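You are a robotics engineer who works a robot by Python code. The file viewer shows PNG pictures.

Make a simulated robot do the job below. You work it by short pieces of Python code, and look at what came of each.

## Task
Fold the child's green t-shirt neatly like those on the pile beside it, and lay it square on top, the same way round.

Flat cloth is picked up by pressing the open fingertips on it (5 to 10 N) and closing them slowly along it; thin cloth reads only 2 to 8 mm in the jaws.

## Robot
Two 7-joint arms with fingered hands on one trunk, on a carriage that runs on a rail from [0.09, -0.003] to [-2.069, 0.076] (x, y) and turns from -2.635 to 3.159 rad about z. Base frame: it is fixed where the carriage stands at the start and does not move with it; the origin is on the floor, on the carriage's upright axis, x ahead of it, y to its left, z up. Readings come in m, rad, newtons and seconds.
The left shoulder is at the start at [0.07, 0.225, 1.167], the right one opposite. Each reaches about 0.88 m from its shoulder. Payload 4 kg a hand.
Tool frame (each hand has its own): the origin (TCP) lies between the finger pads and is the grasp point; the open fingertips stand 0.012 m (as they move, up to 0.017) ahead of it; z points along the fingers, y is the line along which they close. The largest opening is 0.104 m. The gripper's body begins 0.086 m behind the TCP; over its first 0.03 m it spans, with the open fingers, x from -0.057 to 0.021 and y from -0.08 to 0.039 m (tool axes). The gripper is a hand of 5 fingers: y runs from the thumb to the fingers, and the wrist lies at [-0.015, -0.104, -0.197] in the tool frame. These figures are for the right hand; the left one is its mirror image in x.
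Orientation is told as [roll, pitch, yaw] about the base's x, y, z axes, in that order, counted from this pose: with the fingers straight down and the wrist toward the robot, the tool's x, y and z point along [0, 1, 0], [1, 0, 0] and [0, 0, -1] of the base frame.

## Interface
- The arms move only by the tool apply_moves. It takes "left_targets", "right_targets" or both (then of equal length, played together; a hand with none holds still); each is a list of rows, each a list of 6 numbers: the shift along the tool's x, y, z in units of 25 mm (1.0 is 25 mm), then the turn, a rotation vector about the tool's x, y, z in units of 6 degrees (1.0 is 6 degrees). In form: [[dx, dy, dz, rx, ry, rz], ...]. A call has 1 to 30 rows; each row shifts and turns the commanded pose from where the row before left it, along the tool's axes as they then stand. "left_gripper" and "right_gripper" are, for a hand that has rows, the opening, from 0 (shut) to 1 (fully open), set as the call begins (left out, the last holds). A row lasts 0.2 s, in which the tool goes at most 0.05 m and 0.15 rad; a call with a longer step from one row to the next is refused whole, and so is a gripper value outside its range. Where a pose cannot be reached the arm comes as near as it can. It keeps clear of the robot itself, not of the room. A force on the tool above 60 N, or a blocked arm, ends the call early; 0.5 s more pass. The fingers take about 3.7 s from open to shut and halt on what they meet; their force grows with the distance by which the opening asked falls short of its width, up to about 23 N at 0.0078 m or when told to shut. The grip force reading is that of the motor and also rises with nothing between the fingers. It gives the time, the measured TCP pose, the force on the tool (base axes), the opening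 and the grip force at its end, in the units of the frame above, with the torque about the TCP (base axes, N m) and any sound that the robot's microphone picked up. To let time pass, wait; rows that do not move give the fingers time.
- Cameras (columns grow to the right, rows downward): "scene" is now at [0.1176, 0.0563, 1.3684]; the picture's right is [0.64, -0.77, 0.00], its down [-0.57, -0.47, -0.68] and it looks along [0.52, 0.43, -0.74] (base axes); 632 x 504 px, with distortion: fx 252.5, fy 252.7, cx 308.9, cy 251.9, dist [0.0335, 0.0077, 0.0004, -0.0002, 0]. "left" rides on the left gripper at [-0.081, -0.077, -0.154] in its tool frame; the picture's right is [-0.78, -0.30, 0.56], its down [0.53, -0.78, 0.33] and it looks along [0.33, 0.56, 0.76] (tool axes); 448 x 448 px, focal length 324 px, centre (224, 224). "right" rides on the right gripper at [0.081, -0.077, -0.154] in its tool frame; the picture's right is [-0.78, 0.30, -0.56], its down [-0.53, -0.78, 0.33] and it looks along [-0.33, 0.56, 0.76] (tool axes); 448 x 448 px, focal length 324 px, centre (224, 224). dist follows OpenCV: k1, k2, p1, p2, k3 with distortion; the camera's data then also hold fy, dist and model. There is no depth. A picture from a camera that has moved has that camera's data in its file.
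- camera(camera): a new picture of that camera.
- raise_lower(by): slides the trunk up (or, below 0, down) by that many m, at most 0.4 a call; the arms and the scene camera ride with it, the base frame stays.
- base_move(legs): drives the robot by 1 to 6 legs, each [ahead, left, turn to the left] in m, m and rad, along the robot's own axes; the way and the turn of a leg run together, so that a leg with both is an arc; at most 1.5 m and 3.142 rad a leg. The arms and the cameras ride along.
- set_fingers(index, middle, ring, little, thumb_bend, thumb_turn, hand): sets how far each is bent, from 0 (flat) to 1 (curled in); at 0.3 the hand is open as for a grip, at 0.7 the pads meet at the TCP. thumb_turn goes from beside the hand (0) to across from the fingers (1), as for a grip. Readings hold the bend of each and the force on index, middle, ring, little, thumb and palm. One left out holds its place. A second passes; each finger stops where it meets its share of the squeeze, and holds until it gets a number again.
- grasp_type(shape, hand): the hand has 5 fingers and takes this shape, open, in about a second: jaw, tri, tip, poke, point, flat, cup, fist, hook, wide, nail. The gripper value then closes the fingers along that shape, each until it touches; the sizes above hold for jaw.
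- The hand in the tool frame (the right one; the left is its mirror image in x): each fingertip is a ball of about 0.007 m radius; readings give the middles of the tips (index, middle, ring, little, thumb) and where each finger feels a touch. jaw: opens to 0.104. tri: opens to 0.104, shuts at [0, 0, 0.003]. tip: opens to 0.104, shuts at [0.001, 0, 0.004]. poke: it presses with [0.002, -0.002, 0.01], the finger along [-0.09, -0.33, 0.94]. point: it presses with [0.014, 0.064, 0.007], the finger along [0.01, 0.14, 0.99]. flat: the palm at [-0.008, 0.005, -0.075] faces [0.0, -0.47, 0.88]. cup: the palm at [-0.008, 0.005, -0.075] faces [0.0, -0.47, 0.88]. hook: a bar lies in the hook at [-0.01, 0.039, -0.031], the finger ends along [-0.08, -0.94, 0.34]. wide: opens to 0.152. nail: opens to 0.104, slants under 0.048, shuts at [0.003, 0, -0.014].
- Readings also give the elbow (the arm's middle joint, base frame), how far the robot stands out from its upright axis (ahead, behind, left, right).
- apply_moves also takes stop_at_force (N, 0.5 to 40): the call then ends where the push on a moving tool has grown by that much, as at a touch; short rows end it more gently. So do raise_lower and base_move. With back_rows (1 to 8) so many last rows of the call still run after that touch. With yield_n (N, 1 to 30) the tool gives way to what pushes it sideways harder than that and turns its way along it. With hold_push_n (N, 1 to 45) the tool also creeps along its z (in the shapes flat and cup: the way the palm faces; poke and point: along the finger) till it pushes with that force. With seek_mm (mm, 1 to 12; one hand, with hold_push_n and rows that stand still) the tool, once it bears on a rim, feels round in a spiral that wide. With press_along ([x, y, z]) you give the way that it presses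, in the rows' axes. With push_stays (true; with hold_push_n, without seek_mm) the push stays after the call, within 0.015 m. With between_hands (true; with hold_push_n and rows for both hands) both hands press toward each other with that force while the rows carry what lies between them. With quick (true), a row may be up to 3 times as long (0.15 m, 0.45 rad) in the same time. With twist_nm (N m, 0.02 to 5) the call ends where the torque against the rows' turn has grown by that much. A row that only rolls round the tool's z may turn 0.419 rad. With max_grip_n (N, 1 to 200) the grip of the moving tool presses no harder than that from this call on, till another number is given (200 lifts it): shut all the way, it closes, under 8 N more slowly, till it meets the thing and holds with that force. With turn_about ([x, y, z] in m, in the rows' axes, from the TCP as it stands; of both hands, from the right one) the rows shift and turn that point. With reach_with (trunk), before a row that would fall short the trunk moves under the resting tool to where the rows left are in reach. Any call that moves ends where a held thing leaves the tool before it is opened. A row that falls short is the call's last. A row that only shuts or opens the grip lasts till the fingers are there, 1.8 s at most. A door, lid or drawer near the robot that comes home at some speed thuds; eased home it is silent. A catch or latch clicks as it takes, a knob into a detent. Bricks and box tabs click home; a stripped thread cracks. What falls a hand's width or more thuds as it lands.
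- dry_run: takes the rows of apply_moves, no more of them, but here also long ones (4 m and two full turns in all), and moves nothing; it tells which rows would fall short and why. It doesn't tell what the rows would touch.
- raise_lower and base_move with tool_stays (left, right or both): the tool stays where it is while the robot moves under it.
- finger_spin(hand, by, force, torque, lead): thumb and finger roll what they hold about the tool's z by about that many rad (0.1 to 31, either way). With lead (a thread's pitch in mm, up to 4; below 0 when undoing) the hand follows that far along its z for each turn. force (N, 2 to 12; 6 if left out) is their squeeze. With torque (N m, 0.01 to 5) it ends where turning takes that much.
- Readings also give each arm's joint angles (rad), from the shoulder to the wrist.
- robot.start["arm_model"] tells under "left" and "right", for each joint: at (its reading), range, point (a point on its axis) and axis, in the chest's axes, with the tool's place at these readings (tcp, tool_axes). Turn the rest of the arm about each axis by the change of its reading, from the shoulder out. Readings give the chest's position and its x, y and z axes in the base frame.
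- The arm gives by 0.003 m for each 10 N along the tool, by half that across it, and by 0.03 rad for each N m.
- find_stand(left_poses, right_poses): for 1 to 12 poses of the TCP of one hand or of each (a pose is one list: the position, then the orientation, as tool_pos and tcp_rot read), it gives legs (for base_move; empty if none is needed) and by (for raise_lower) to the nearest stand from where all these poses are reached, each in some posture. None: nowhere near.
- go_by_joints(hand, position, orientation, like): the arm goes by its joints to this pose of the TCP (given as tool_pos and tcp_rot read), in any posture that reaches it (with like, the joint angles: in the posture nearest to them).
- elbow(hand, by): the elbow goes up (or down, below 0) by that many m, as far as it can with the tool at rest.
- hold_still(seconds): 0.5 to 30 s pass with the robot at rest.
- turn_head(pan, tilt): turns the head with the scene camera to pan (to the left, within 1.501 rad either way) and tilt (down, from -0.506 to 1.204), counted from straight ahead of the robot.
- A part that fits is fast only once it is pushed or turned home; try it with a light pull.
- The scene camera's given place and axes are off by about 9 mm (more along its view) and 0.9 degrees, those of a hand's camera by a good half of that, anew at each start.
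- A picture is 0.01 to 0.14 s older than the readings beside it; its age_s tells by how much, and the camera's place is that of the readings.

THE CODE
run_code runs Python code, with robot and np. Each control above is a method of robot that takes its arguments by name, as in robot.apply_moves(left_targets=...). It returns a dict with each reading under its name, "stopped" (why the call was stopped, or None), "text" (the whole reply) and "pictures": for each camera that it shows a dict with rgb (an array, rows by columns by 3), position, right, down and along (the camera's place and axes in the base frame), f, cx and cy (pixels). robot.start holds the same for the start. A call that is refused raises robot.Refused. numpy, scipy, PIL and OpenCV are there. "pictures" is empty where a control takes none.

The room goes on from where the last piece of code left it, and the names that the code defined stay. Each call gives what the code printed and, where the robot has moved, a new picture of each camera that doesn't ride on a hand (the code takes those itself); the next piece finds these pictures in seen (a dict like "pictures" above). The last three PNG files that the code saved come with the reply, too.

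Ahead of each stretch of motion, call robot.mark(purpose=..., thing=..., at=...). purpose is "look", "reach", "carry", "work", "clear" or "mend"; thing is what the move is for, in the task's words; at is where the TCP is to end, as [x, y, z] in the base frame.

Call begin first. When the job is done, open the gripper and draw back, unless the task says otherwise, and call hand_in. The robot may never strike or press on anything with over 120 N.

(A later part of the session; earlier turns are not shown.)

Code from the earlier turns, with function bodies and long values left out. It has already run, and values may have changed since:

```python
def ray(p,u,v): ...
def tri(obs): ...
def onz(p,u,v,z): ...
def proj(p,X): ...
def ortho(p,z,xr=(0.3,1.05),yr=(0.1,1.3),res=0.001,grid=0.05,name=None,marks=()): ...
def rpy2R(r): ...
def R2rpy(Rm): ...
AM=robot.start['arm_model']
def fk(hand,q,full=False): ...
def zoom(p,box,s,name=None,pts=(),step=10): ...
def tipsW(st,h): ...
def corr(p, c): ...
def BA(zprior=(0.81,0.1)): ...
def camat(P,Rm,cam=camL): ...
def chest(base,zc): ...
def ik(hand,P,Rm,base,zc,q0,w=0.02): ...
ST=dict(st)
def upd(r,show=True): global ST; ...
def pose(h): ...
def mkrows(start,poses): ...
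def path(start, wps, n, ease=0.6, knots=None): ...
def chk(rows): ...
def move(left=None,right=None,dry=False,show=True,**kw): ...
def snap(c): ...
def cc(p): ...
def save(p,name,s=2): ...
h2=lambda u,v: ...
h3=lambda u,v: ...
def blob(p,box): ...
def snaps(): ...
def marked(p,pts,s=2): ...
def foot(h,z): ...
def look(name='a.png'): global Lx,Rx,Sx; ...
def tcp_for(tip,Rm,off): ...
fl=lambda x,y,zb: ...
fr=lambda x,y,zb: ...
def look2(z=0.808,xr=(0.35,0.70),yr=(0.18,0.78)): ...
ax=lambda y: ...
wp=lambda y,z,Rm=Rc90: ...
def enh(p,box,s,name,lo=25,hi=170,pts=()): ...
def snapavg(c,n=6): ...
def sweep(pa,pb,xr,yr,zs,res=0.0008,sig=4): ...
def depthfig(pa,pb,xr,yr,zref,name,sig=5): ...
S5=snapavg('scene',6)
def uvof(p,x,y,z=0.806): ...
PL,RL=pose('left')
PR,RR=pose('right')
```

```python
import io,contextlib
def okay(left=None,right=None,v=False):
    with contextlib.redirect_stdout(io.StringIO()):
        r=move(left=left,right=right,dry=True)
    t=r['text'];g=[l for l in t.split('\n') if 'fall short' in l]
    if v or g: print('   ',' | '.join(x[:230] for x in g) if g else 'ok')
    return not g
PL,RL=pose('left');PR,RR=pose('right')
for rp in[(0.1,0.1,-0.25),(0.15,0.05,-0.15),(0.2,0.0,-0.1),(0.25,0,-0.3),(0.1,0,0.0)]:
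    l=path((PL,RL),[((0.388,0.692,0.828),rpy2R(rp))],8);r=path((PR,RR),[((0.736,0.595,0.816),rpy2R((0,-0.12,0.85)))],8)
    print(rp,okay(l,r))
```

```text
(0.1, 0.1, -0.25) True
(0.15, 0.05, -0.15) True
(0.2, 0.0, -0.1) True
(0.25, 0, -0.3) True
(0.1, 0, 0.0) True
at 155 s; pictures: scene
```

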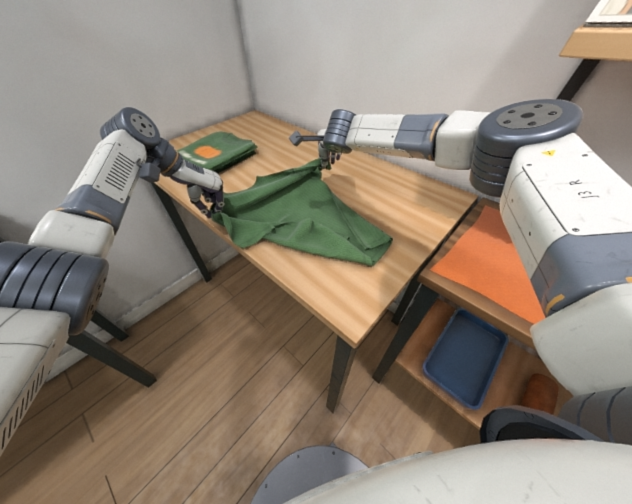

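```python
robot.mark(purpose='mend',thing='green t-shirt',at=[0.736,0.595,0.82])
l=path((PL,RL),[((0.388,0.692,0.828),rpy2R((0.1,0.05,-0.2)))],9);r=path((PR,RR),[((0.736,0.595,0.820),rpy2R((0,-0.12,0.85)))],9)
move(left=l,right=r)
def see(z=0.806,xr=(0.33,0.85),yr=(0.12,0.80),box=None):
    global S5
    look()
    S5=snapavg('scene',4)
    ortho(cc(S5),z,xr=xr,yr=yr,res=0.0006,name='b.png')
see()
```

```text
t 157.1 stopped: None base [0.0926, -0.0045, 1.054] chest [0.0896, -0.0031, 1.0796]
  left [0.3875, 0.6926, 0.8278] [0.099, 0.047, -0.202] F [0.7, -0.1, -0.2] w 0.0032 g 22.7 ff [0.0, 0.0, 0.0, 0.0, 0.0, 0.0] q [1.311, 0.04, -0.571, 0.452, 1.047, -1.323, -1.121]
  right [0.7355, 0.5943, 0.8202] [-0.002, -0.122, 0.845] F [-0.7, 0.0, 0.2] w 0.0 g 23.0 ff [0.0, 0.1, 0.0, 0.0, 0.0, 0.1] q [1.511, 0.307, -1.798, 0.555, -1.859, 0.735, -2.454]
  >> left joints allow a turn about the tool's z of: [0.0, -2.269]
  >> right joints allow a turn about the tool's z of: [0.349, -0.175]
at 158 s; pictures: scene, a.png, b.png
```

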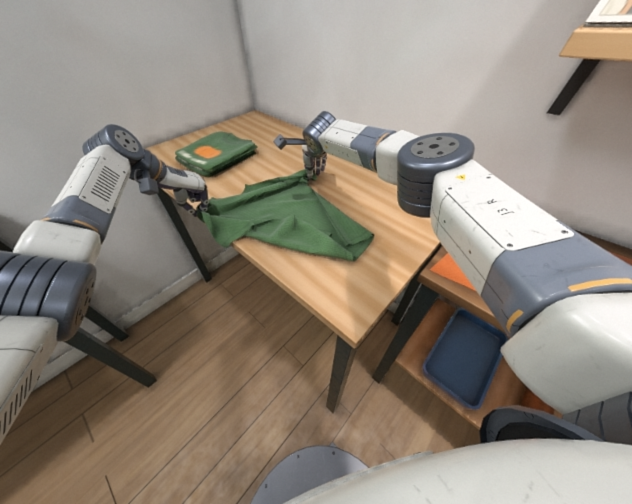

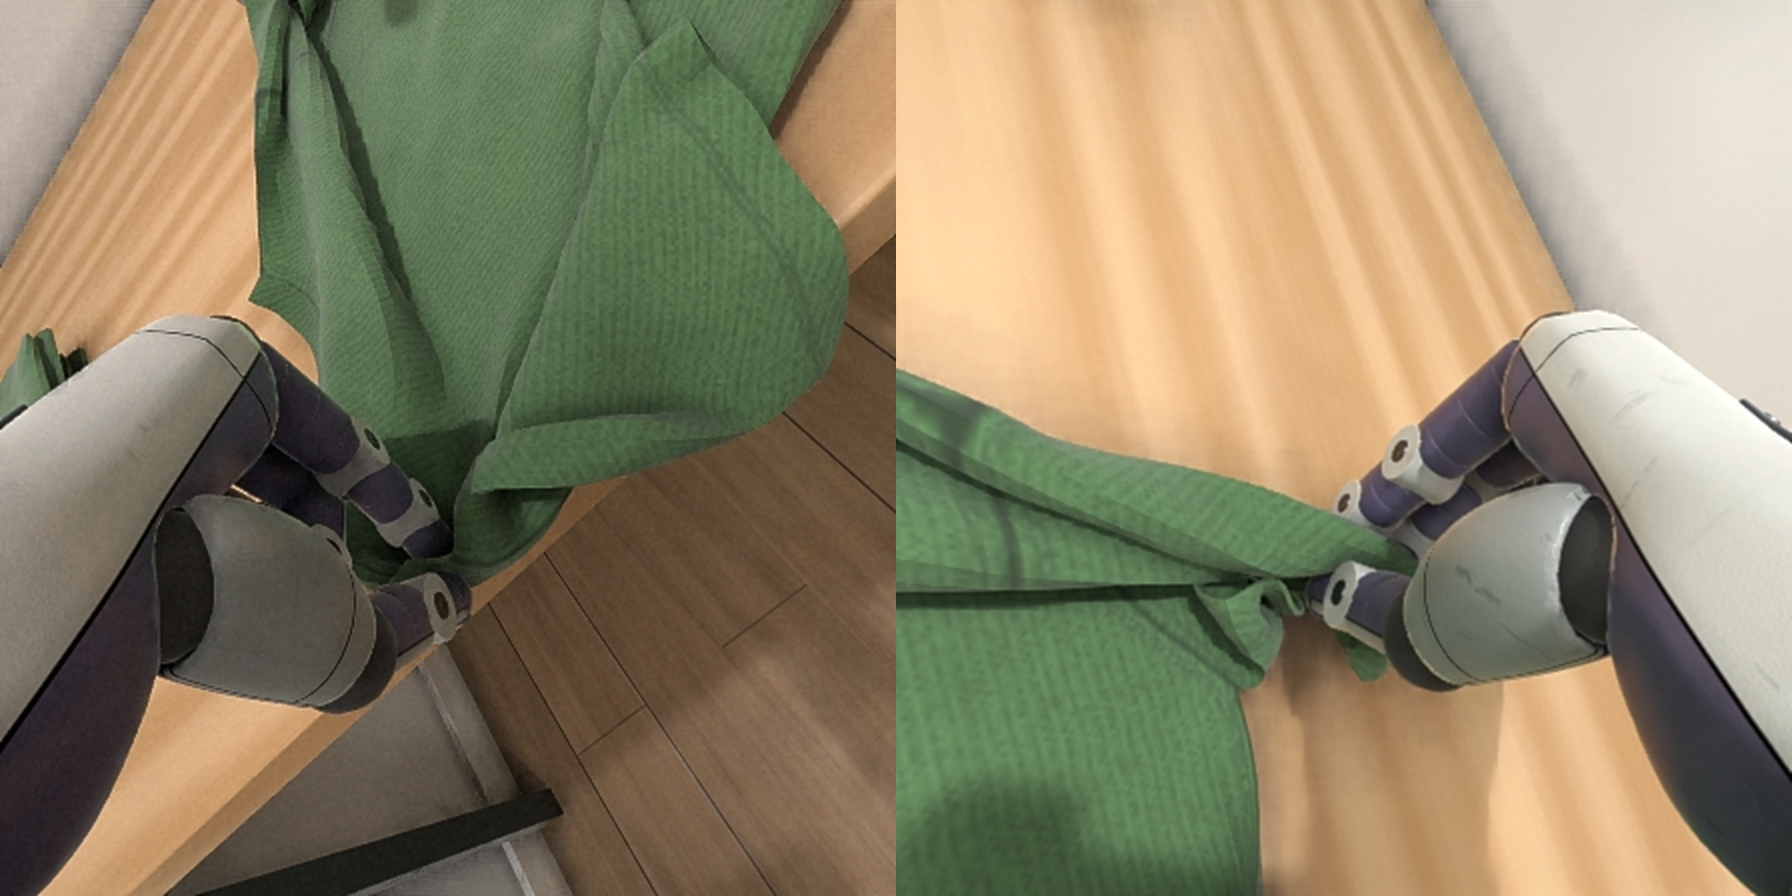

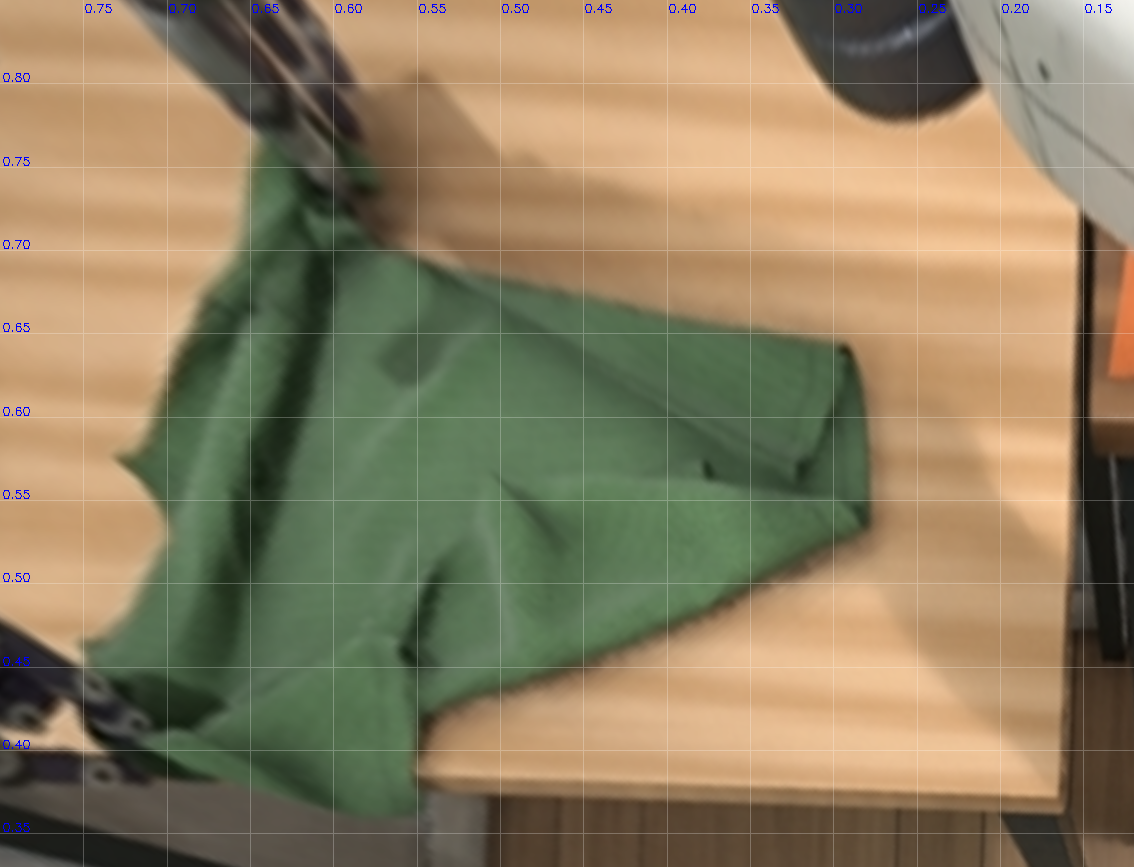

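```python
PR,RR=pose('right')
robot.mark(purpose='mend',thing='green t-shirt',at=[0.60,0.44,0.95])
w=[(PR,RR)]*4+path((PR,RR),[(PR+[0,0,0.06],RR),((0.69,0.55,0.93),rpy2R((0,-0.1,0.85))),((0.60,0.44,0.95),rpy2R((0,-0.05,0.8)))],11)
if okay(right=w): move(right=w,right_gripper=0.5)
look2(0.808,(0.40,0.85),(0.25,0.80))
```

```text
t 162.2 stopped: None base [0.0926, -0.0045, 1.054] chest [0.0896, -0.0032, 1.0795]
  left [0.3876, 0.6926, 0.828] [0.101, 0.047, -0.202] F [0.1, 0.2, 0.1] w 0.0032 g 23.0 ff [0.0, 0.0, 0.0, 0.0, 0.0, 0.1] q [1.311, 0.04, -0.571, 0.454, 1.047, -1.323, -1.121]
  right [0.6018, 0.44, 0.9498] [0.003, -0.051, 0.801] F [-0.1, 0.0, 0.1] w 0.0517 g 0.2 ff [0.0, 0.0, 0.0, 0.1, 0.0, 0.0] q [1.918, 0.785, -1.857, 1.733, -2.004, 1.248, -1.847]
  >> right joints allow a turn about the tool's z of: [2.269, -0.698]
at 162 s; pictures: scene, a.png, c.png
```

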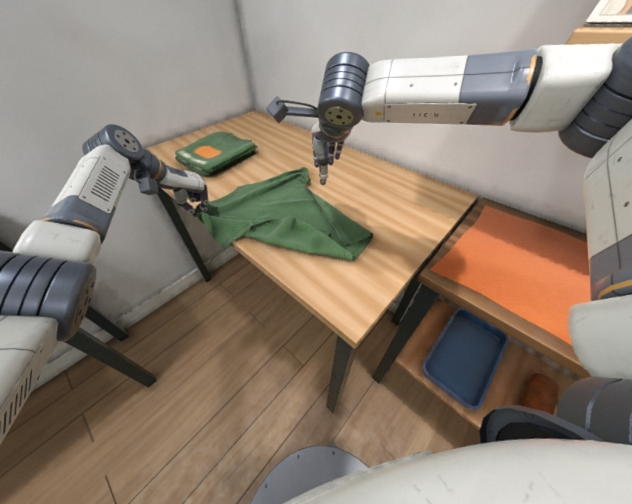

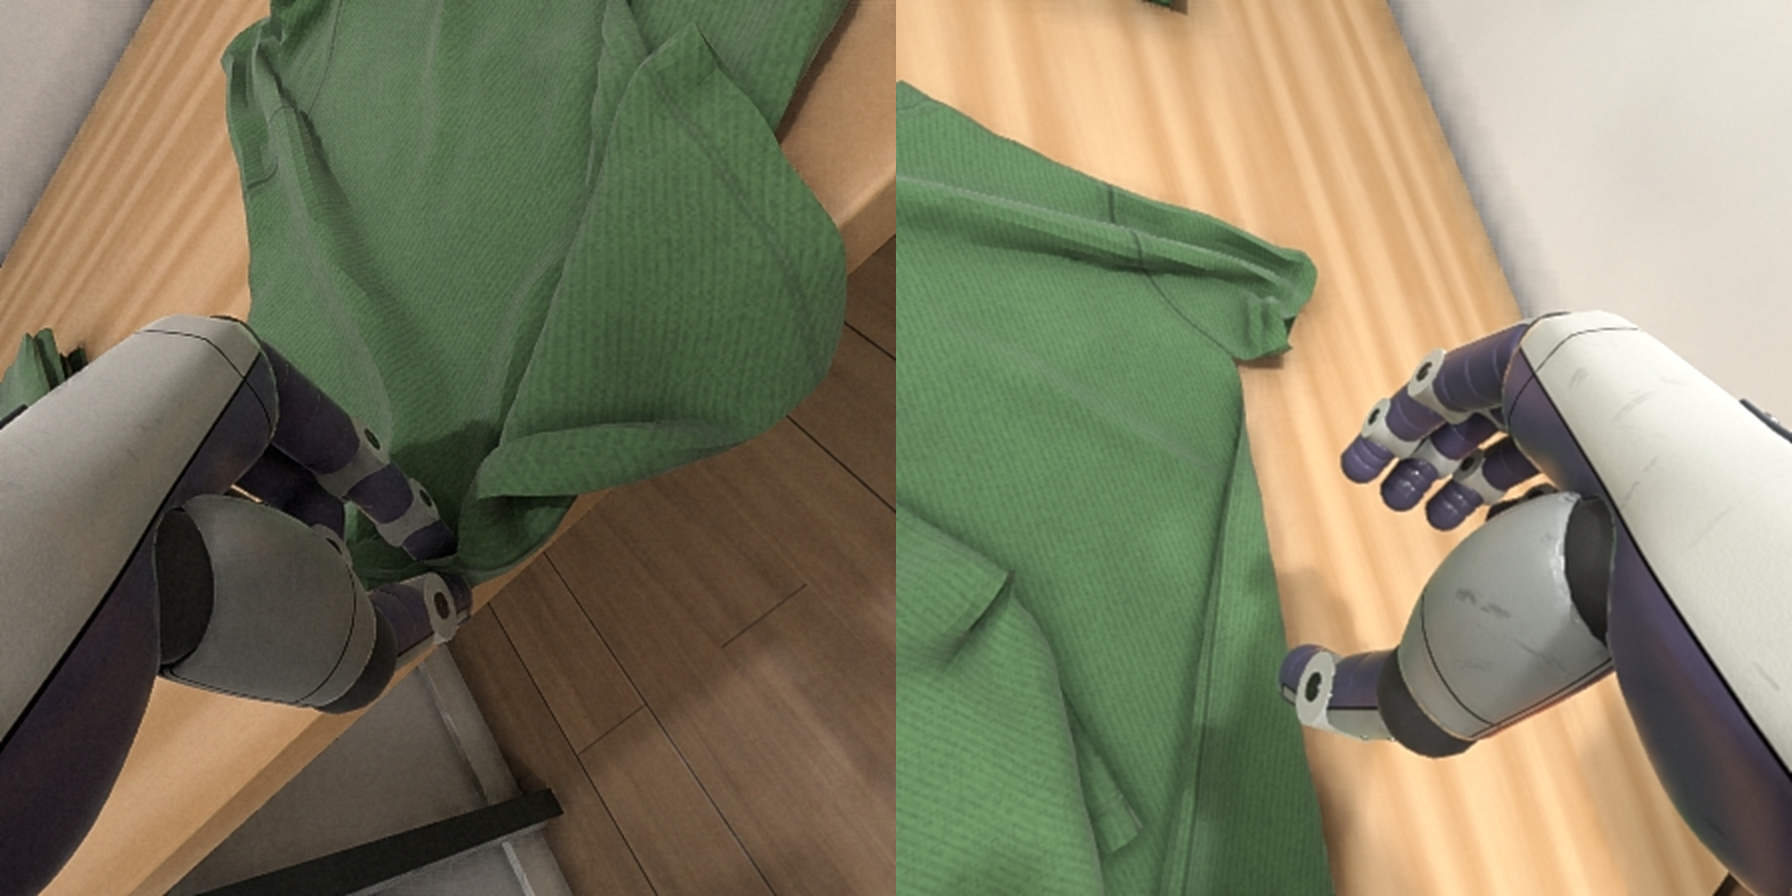

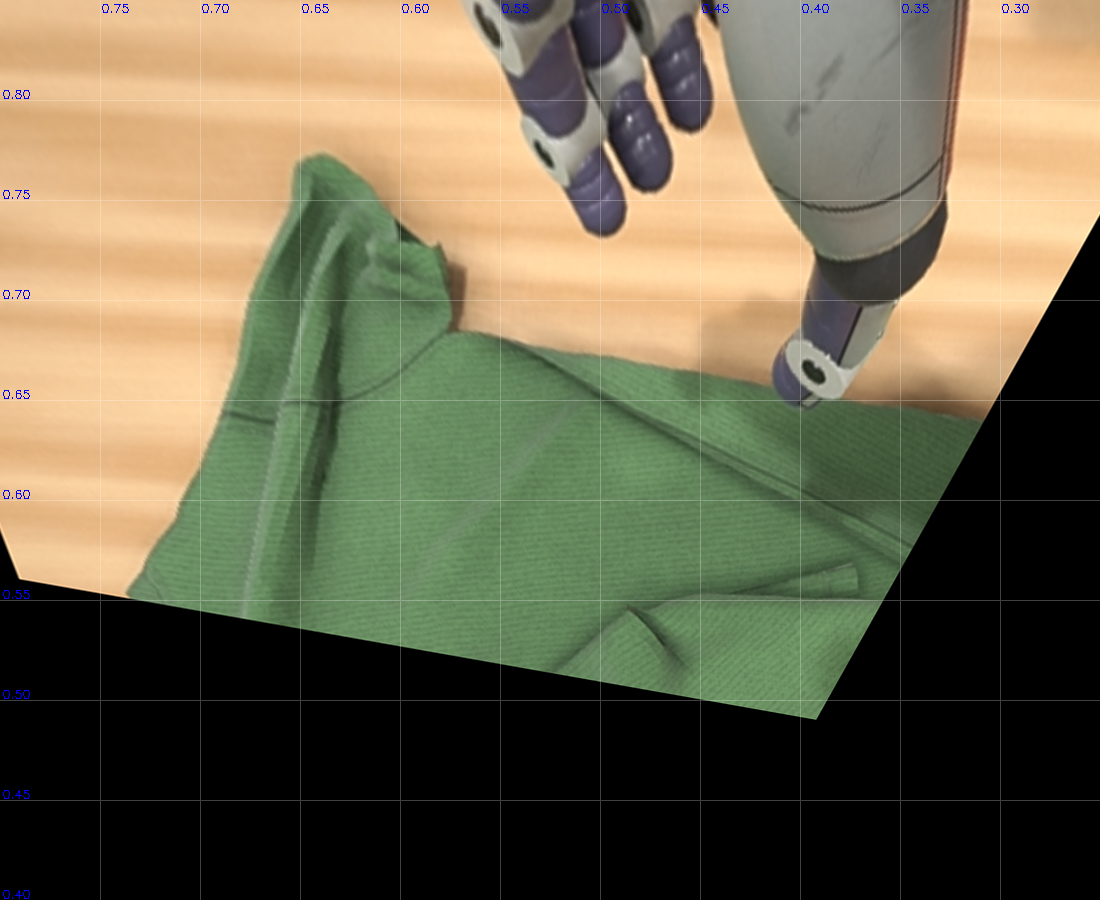

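```python
Rx0=Rx
PR,RR=pose('right')
robot.mark(purpose='mend',thing='green t-shirt',at=[0.548,0.348,0.875])
Rp=rpy2R((0,0.12,0.0))
w=path((PR,RR),[((0.555,0.36,0.905),rpy2R((0,0.08,0.2))),((0.548,0.348,0.875),Rp)],10)
if okay(right=w): move(right=w,right_gripper=0.36)
look2(0.815,(0.42,0.72),(0.22,0.55))
enh(Rx,(0,120,330,448),3,'b.png')
print(tipsW(ST,'right'))
```

```text
t 164.7 stopped: None base [0.0926, -0.0045, 1.054] chest [0.0897, -0.0032, 1.0789]
  left [0.3877, 0.6924, 0.8281] [0.101, 0.047, -0.202] F [0.1, 0.0, 0.1] w 0.0032 g 22.7 ff [0.0, 0.0, 0.0, 0.0, 0.0, 0.0] q [1.309, 0.04, -0.571, 0.457, 1.047, -1.325, -1.117]
  right [0.5478, 0.3471, 0.8749] [0.0, 0.121, 0.004] F [0.1, 0.0, 0.2] w 0.0357 g 0.0 ff [0.0, 0.0, 0.0, 0.1, 0.1, 0.1] q [1.84, 0.737, -1.895, 1.915, -1.855, 1.684, -0.941]
  >> right joints allow a turn about the tool's z of: [4.538, -1.571]
[[0.5718 0.3529 0.8684]
 [0.5737 0.3366 0.8684]
 [0.5727 0.3191 0.8703]
 [0.5793 0.3047 0.8832]
 [0.5211 0.3475 0.8749]]
at 165 s; pictures: scene, a.png, c.png, b.png
```

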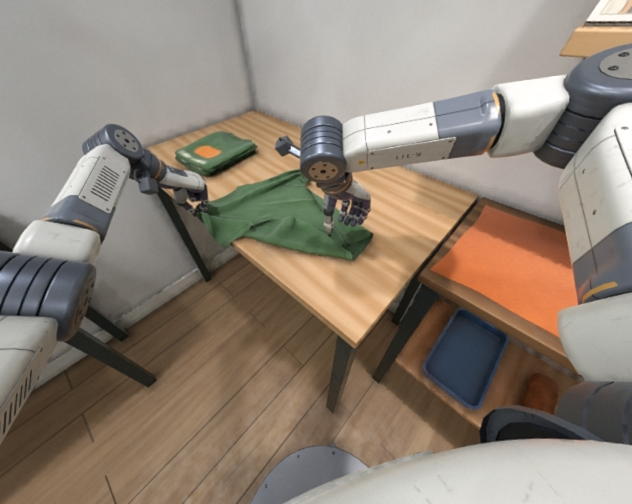

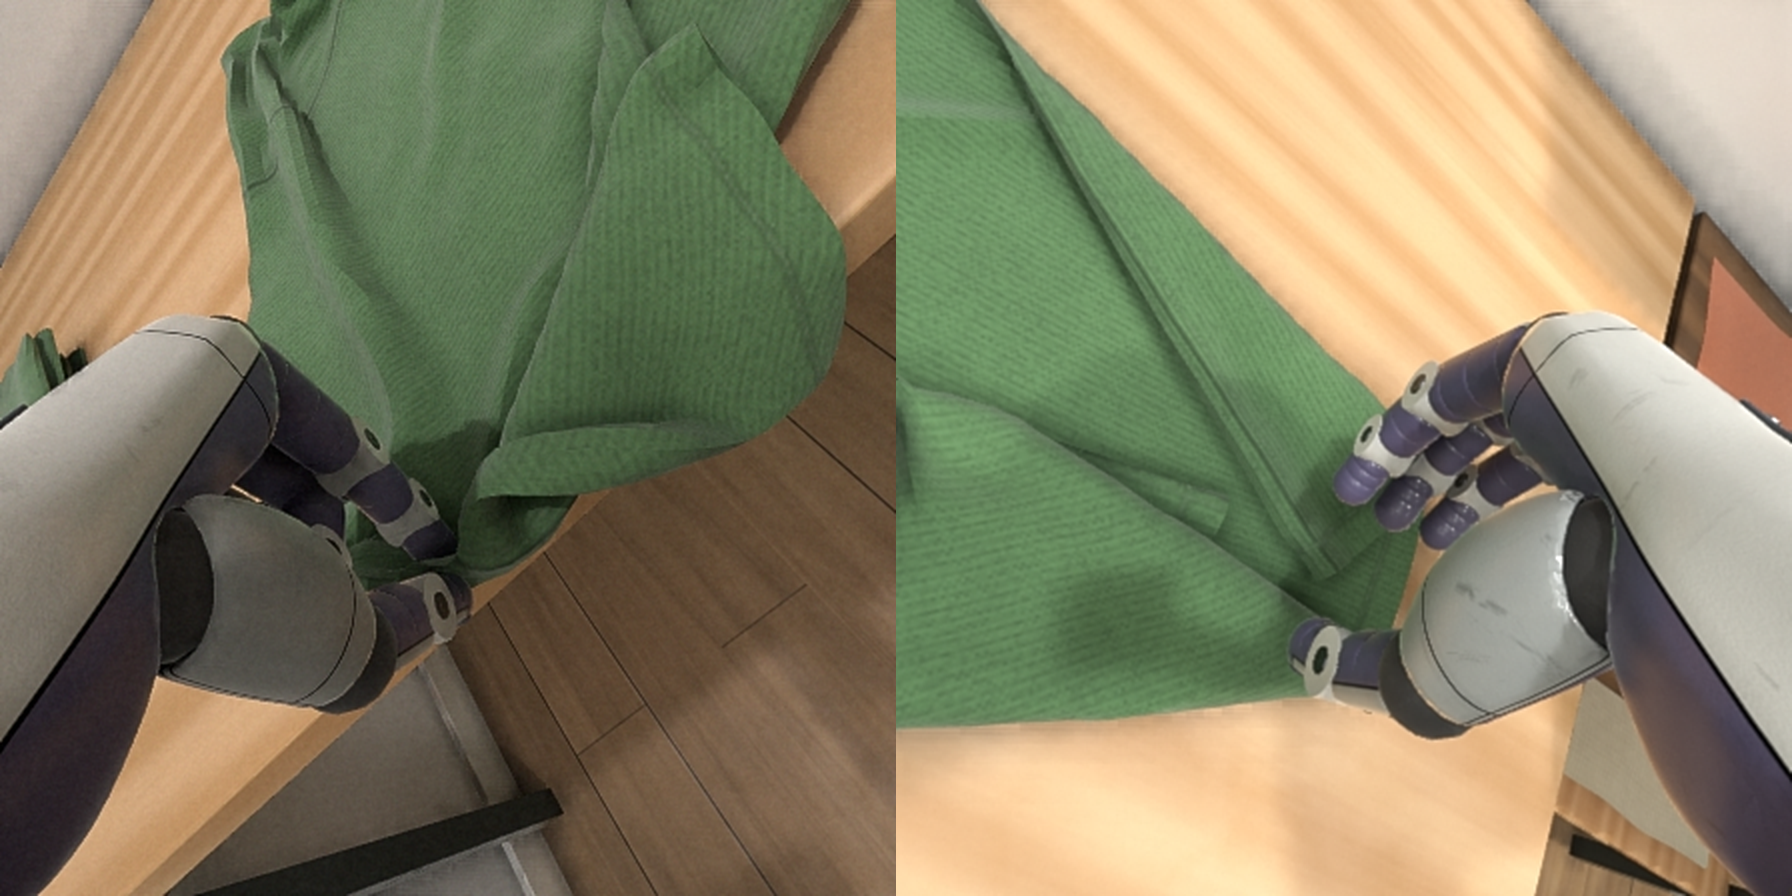

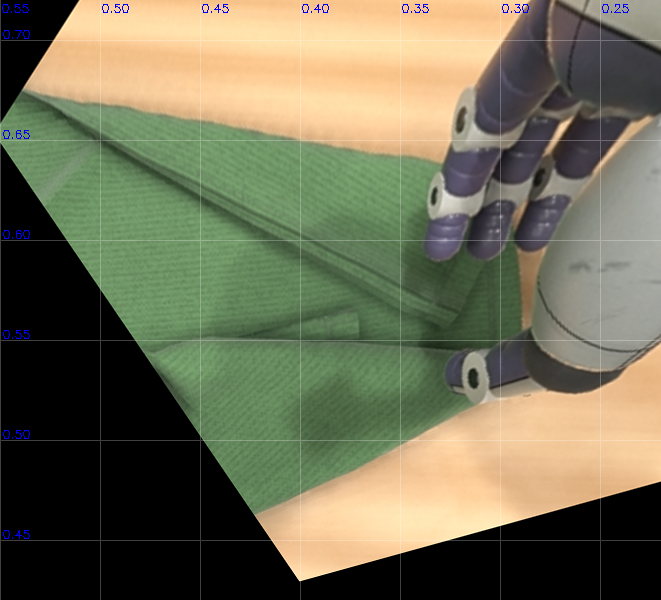

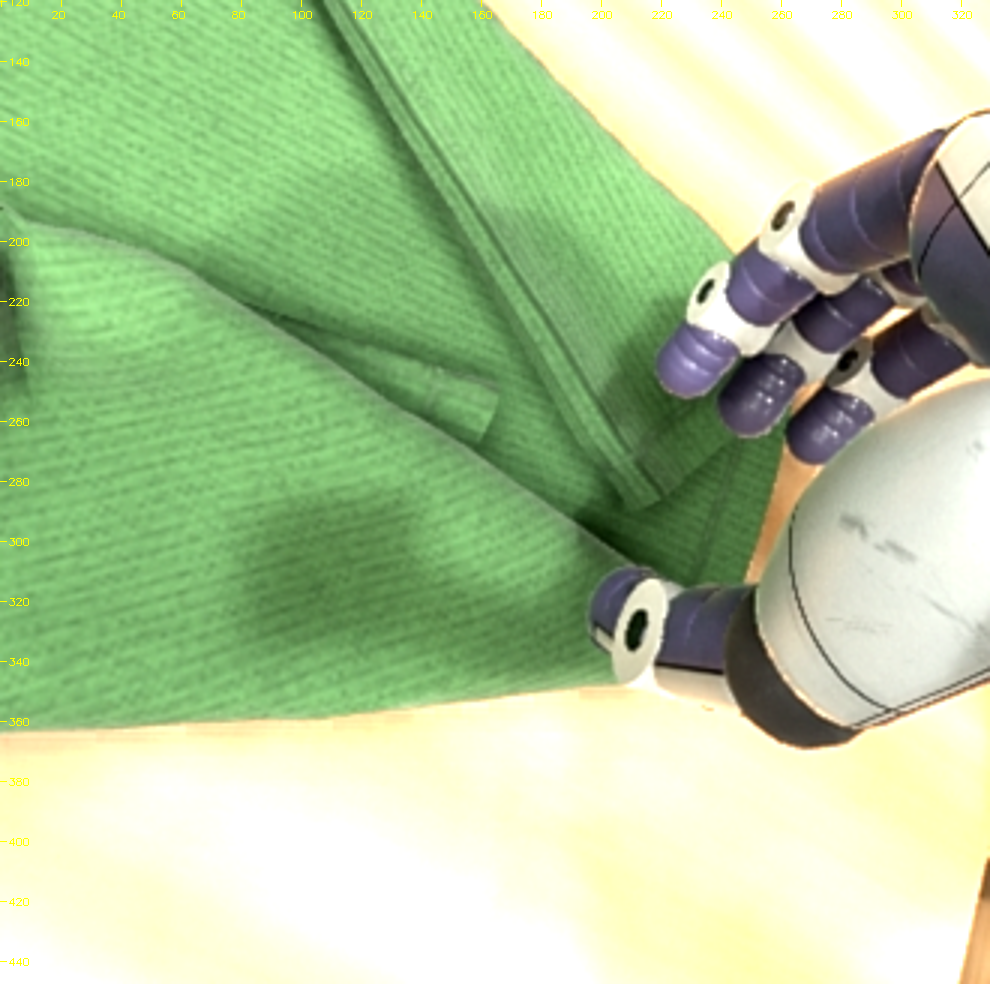

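```python
PR,RR=pose('right')
robot.mark(purpose='mend',thing='green t-shirt',at=[0.528,0.35,0.8205])
Rp=rpy2R((0,0.10,0.0))
w=path((PR,RR),[((0.541,0.35,0.8205),Rp)],6)
move(right=w)
print(tipsW(ST,'right'))
PR,RR=pose('right')
w=path((PR,RR),[((0.528,0.35,0.8205),Rp)],7,ease=0.0)+[((0.528,0.35,0.8205),Rp)]*2
move(right=w,right_gripper=0.0)
print(tipsW(ST,'right'))
look2(0.815,(0.42,0.72),(0.22,0.55))
enh(Rx,(0,120,330,448),3,'b.png')
```

```text
t 166.2 stopped: None base [0.0926, -0.0045, 1.054] chest [0.0897, -0.0033, 1.0789]
  left [0.3878, 0.6923, 0.8281] [0.101, 0.047, -0.202] F [0.1, -0.1, 0.0] w 0.0032 g 23.0 ff [0.1, 0.0, 0.1, 0.0, 0.1, 0.1] q [1.309, 0.04, -0.571, 0.457, 1.047, -1.325, -1.117]
  right [0.5415, 0.3501, 0.8209] [0.0, 0.099, -0.002] F [0.1, -0.1, 0.3] w 0.0357 g 0.1 ff [0.0, 0.0, 0.1, 0.0, 0.1, 0.0] q [1.742, 0.695, -1.943, 1.904, -1.951, 1.634, -0.857]
  >> right joints allow a turn about the tool's z of: [4.363, -1.745]
[[0.5656 0.3558 0.8149]
 [0.5674 0.3394 0.815 ]
 [0.5664 0.322  0.8168]
 [0.5726 0.3075 0.8299]
 [0.5148 0.3507 0.8203]]
t 168.4 stopped: None base [0.0926, -0.0045, 1.054] chest [0.0895, -0.0033, 1.0789]
  left [0.3876, 0.6923, 0.8281] [0.101, 0.047, -0.202] F [-0.1, -0.2, 0.1] w 0.0032 g 23.0 ff [0.1, 0.0, 0.0, 0.0, 0.0, 0.0] q [1.309, 0.04, -0.571, 0.457, 1.047, -1.325, -1.117]
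  right [0.5277, 0.3498, 0.8208] [0.0, 0.101, -0.002] F [-0.1, 0.1, 0.4] w 0.0 g 23.2 ff [0.0, 0.0, 0.0, 0.0, 0.0, 0.1] q [1.737, 0.672, -1.936, 1.922, -1.943, 1.651, -0.82]
  >> right joints allow a turn about the tool's z of: [4.363, -1.745]
[[0.5333 0.3564 0.8149]
 [0.5331 0.3366 0.8143]
 [0.5276 0.3218 0.82  ]
 [0.5291 0.3062 0.8323]
 [0.5181 0.3494 0.8172]]
at 169 s; pictures: scene, a.png, c.png, b.png
```

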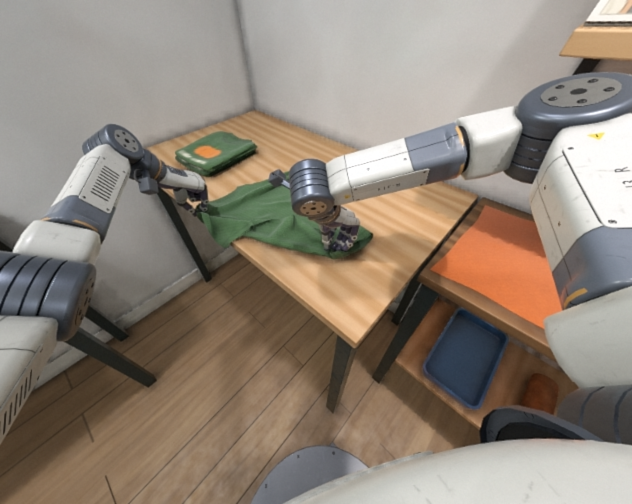

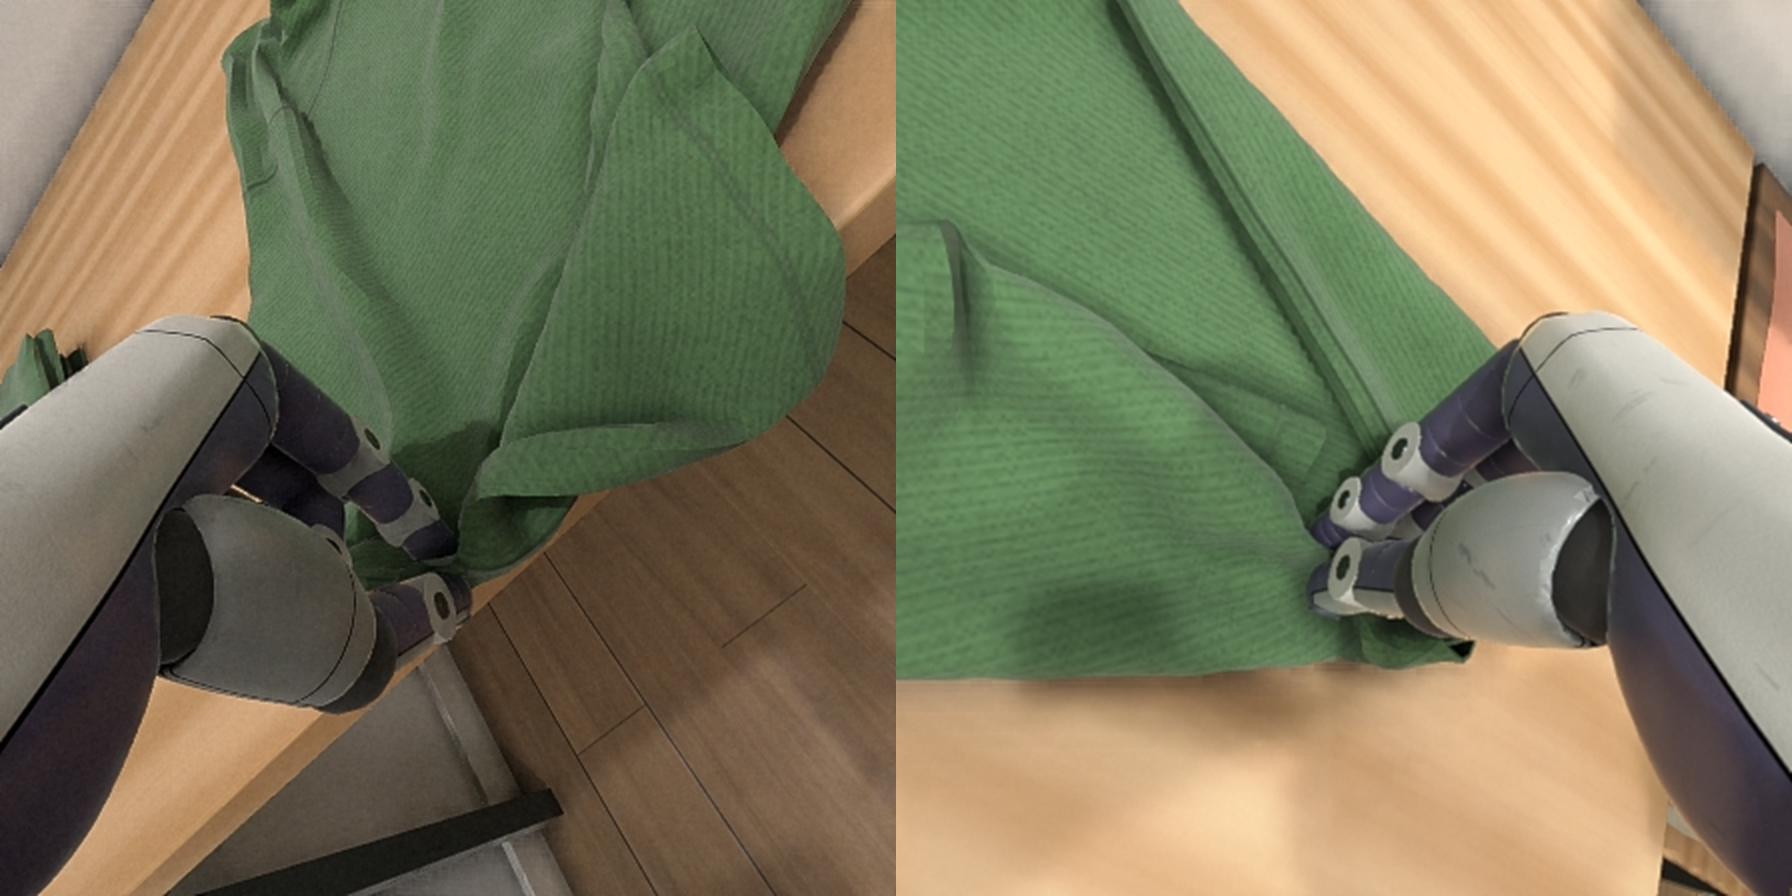

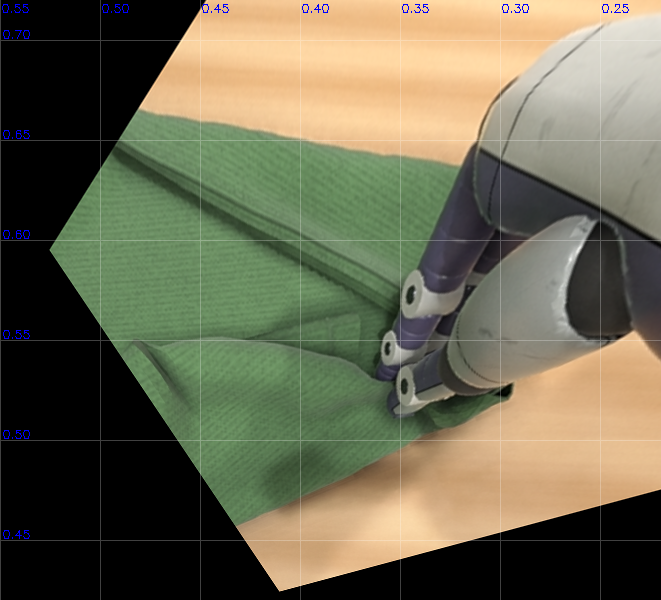

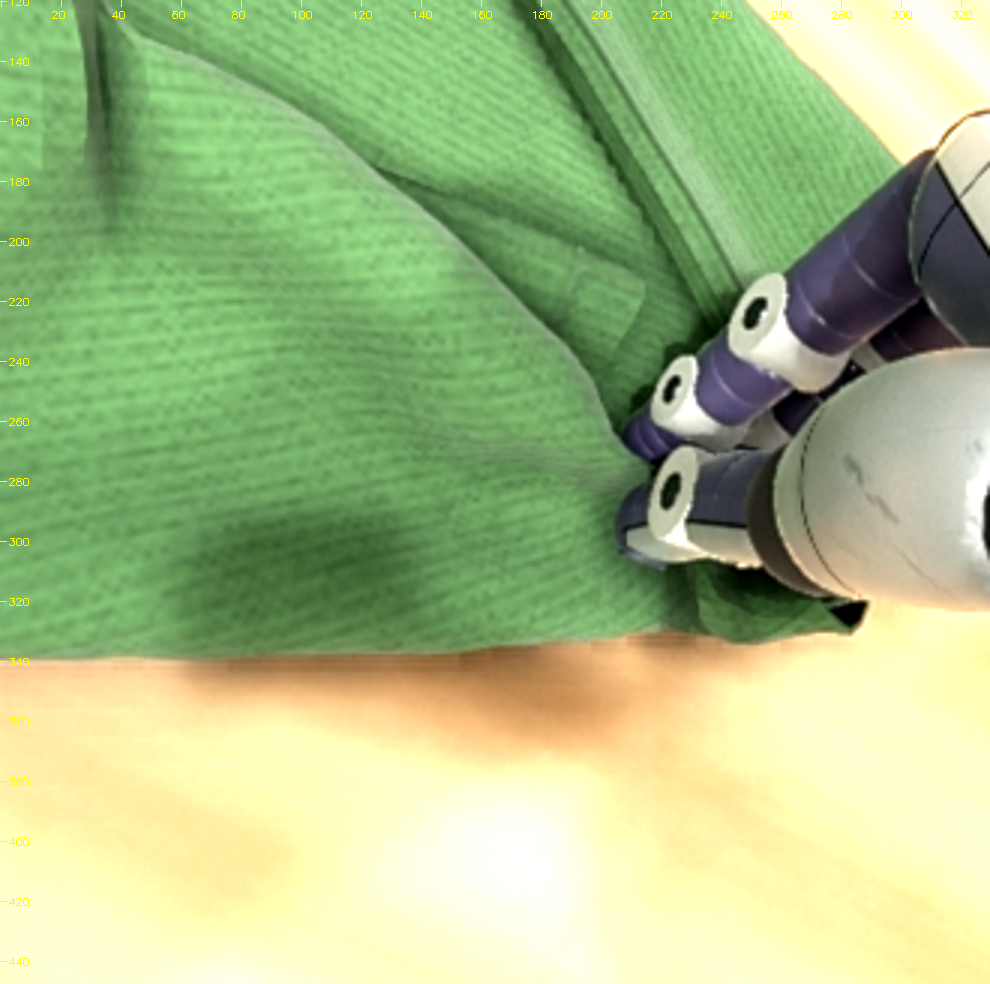

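```python
PR,RR=pose('right')
robot.mark(purpose='mend',thing='green t-shirt',at=[0.47,0.33,0.86])
w=path((PR,RR),[((0.515,0.345,0.852),Rp),((0.495,0.338,0.864),Rp),((0.472,0.33,0.860),Rp)],8)
if okay(right=w): move(right=w)
look2(0.812,(0.36,0.72),(0.22,0.55))
S5=snapavg('scene',4);enh(S5,(190,150,400,300),6,'b.png',lo=10,hi=200)
```

```text
t 171.0 stopped: None base [0.0926, -0.0045, 1.054] chest [0.0896, -0.0032, 1.0786]
  left [0.3877, 0.6924, 0.8281] [0.101, 0.047, -0.202] F [0.1, 0.0, 0.1] w 0.0032 g 23.1 ff [0.0, 0.0, 0.0, 0.1, 0.0, 0.0] q [1.311, 0.04, -0.571, 0.457, 1.047, -1.325, -1.117]
  right [0.4717, 0.3305, 0.86] [0.002, 0.098, 0.005] F [0.2, 0.1, -0.2] w 0.0 g 23.4 ff [0.1, 0.0, 0.0, 0.0, 0.0, 0.1] q [1.81, 0.614, -1.881, 2.059, -1.82, 1.758, -0.679]
  >> right joints allow a turn about the tool's z of: [4.189, -1.92]
at 171 s; pictures: scene, a.png, c.png, b.png
```

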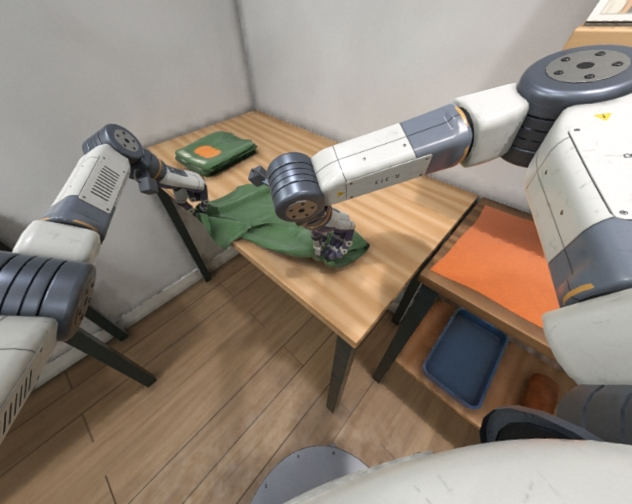

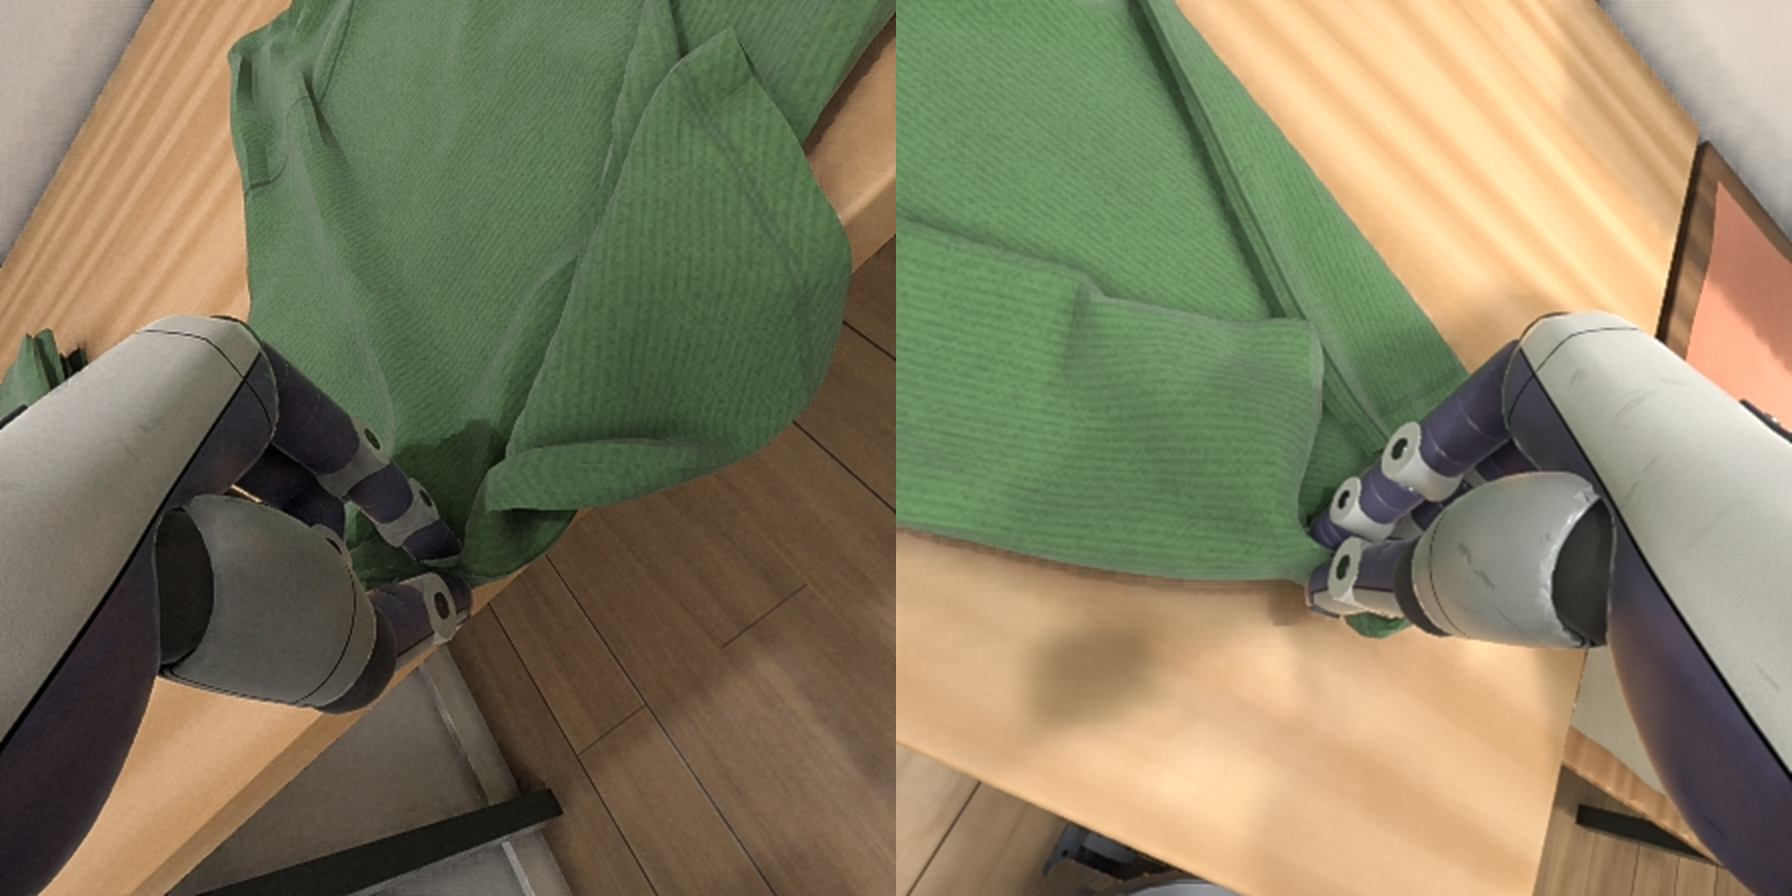

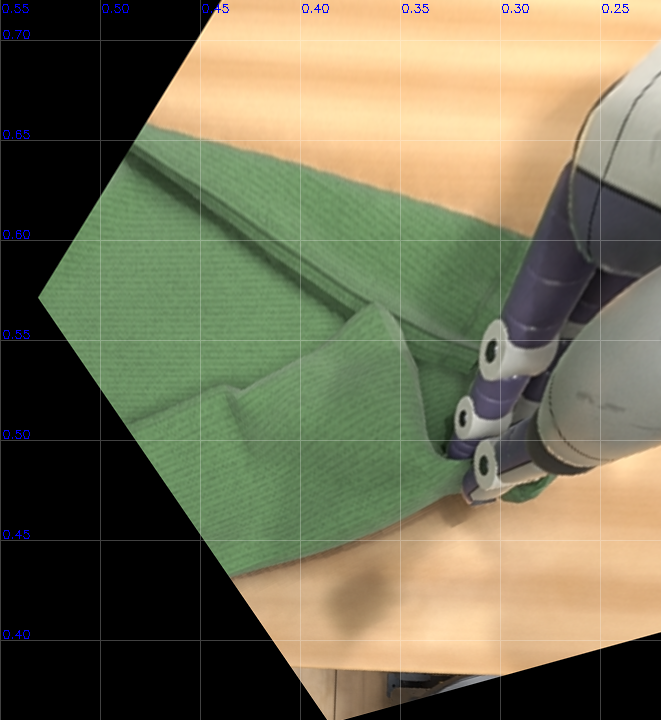

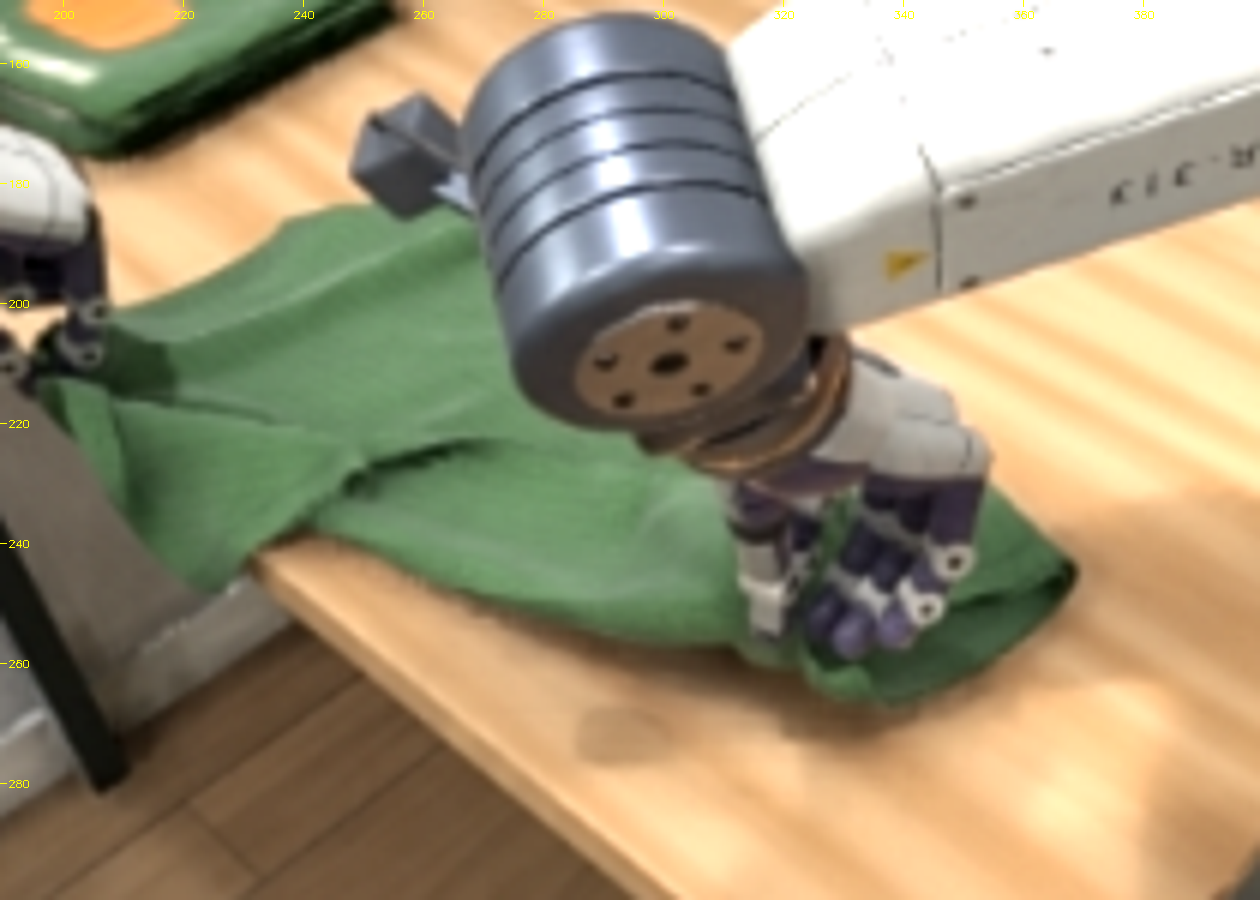

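```python
PR,RR=pose('right')
robot.mark(purpose='mend',thing='green t-shirt',at=[0.50,0.33,0.90])
Rq=rpy2R((0,-0.1,0.0))
w=path((PR,RR),[((0.455,0.325,0.832),Rq)],5)
if okay(right=w): move(right=w,show=False)
PR,RR=pose('right')
w=[(PR,RR)]*4+path((PR,RR),[(PR+[0,-0.005,0.04],Rq),((0.485,0.31,0.905),rpy2R((0,0.0,0.2)))],7)
if okay(right=w): move(right=w,right_gripper=0.35)
look2(0.812,(0.36,0.72),(0.20,0.55))
S5=snapavg('scene',4);enh(S5,(190,150,400,300),6,'b.png',lo=10,hi=200)
```

```text
t 176.7 stopped: None base [0.0926, -0.0045, 1.054] chest [0.0895, -0.0033, 1.0804]
  left [0.3876, 0.6923, 0.8281] [0.101, 0.047, -0.202] F [0.1, 0.1, -0.1] w 0.0032 g 23.4 ff [0.0, 0.1, 0.0, 0.0, 0.0, 0.0] q [1.309, 0.04, -0.571, 0.456, 1.047, -1.323, -1.121]
  right [0.4852, 0.3094, 0.9048] [-0.002, -0.002, 0.201] F [0.1, 0.0, -0.1] w 0.0382 g 0.1 ff [0.1, 0.1, 0.1, 0.1, 0.0, 0.0] q [2.082, 0.642, -2.059, 2.201, -1.806, 1.653, -0.805]
  >> right joints allow a turn about the tool's z of: [4.363, -1.571]
at 177 s; pictures: scene, a.png, c.png, b.png
```

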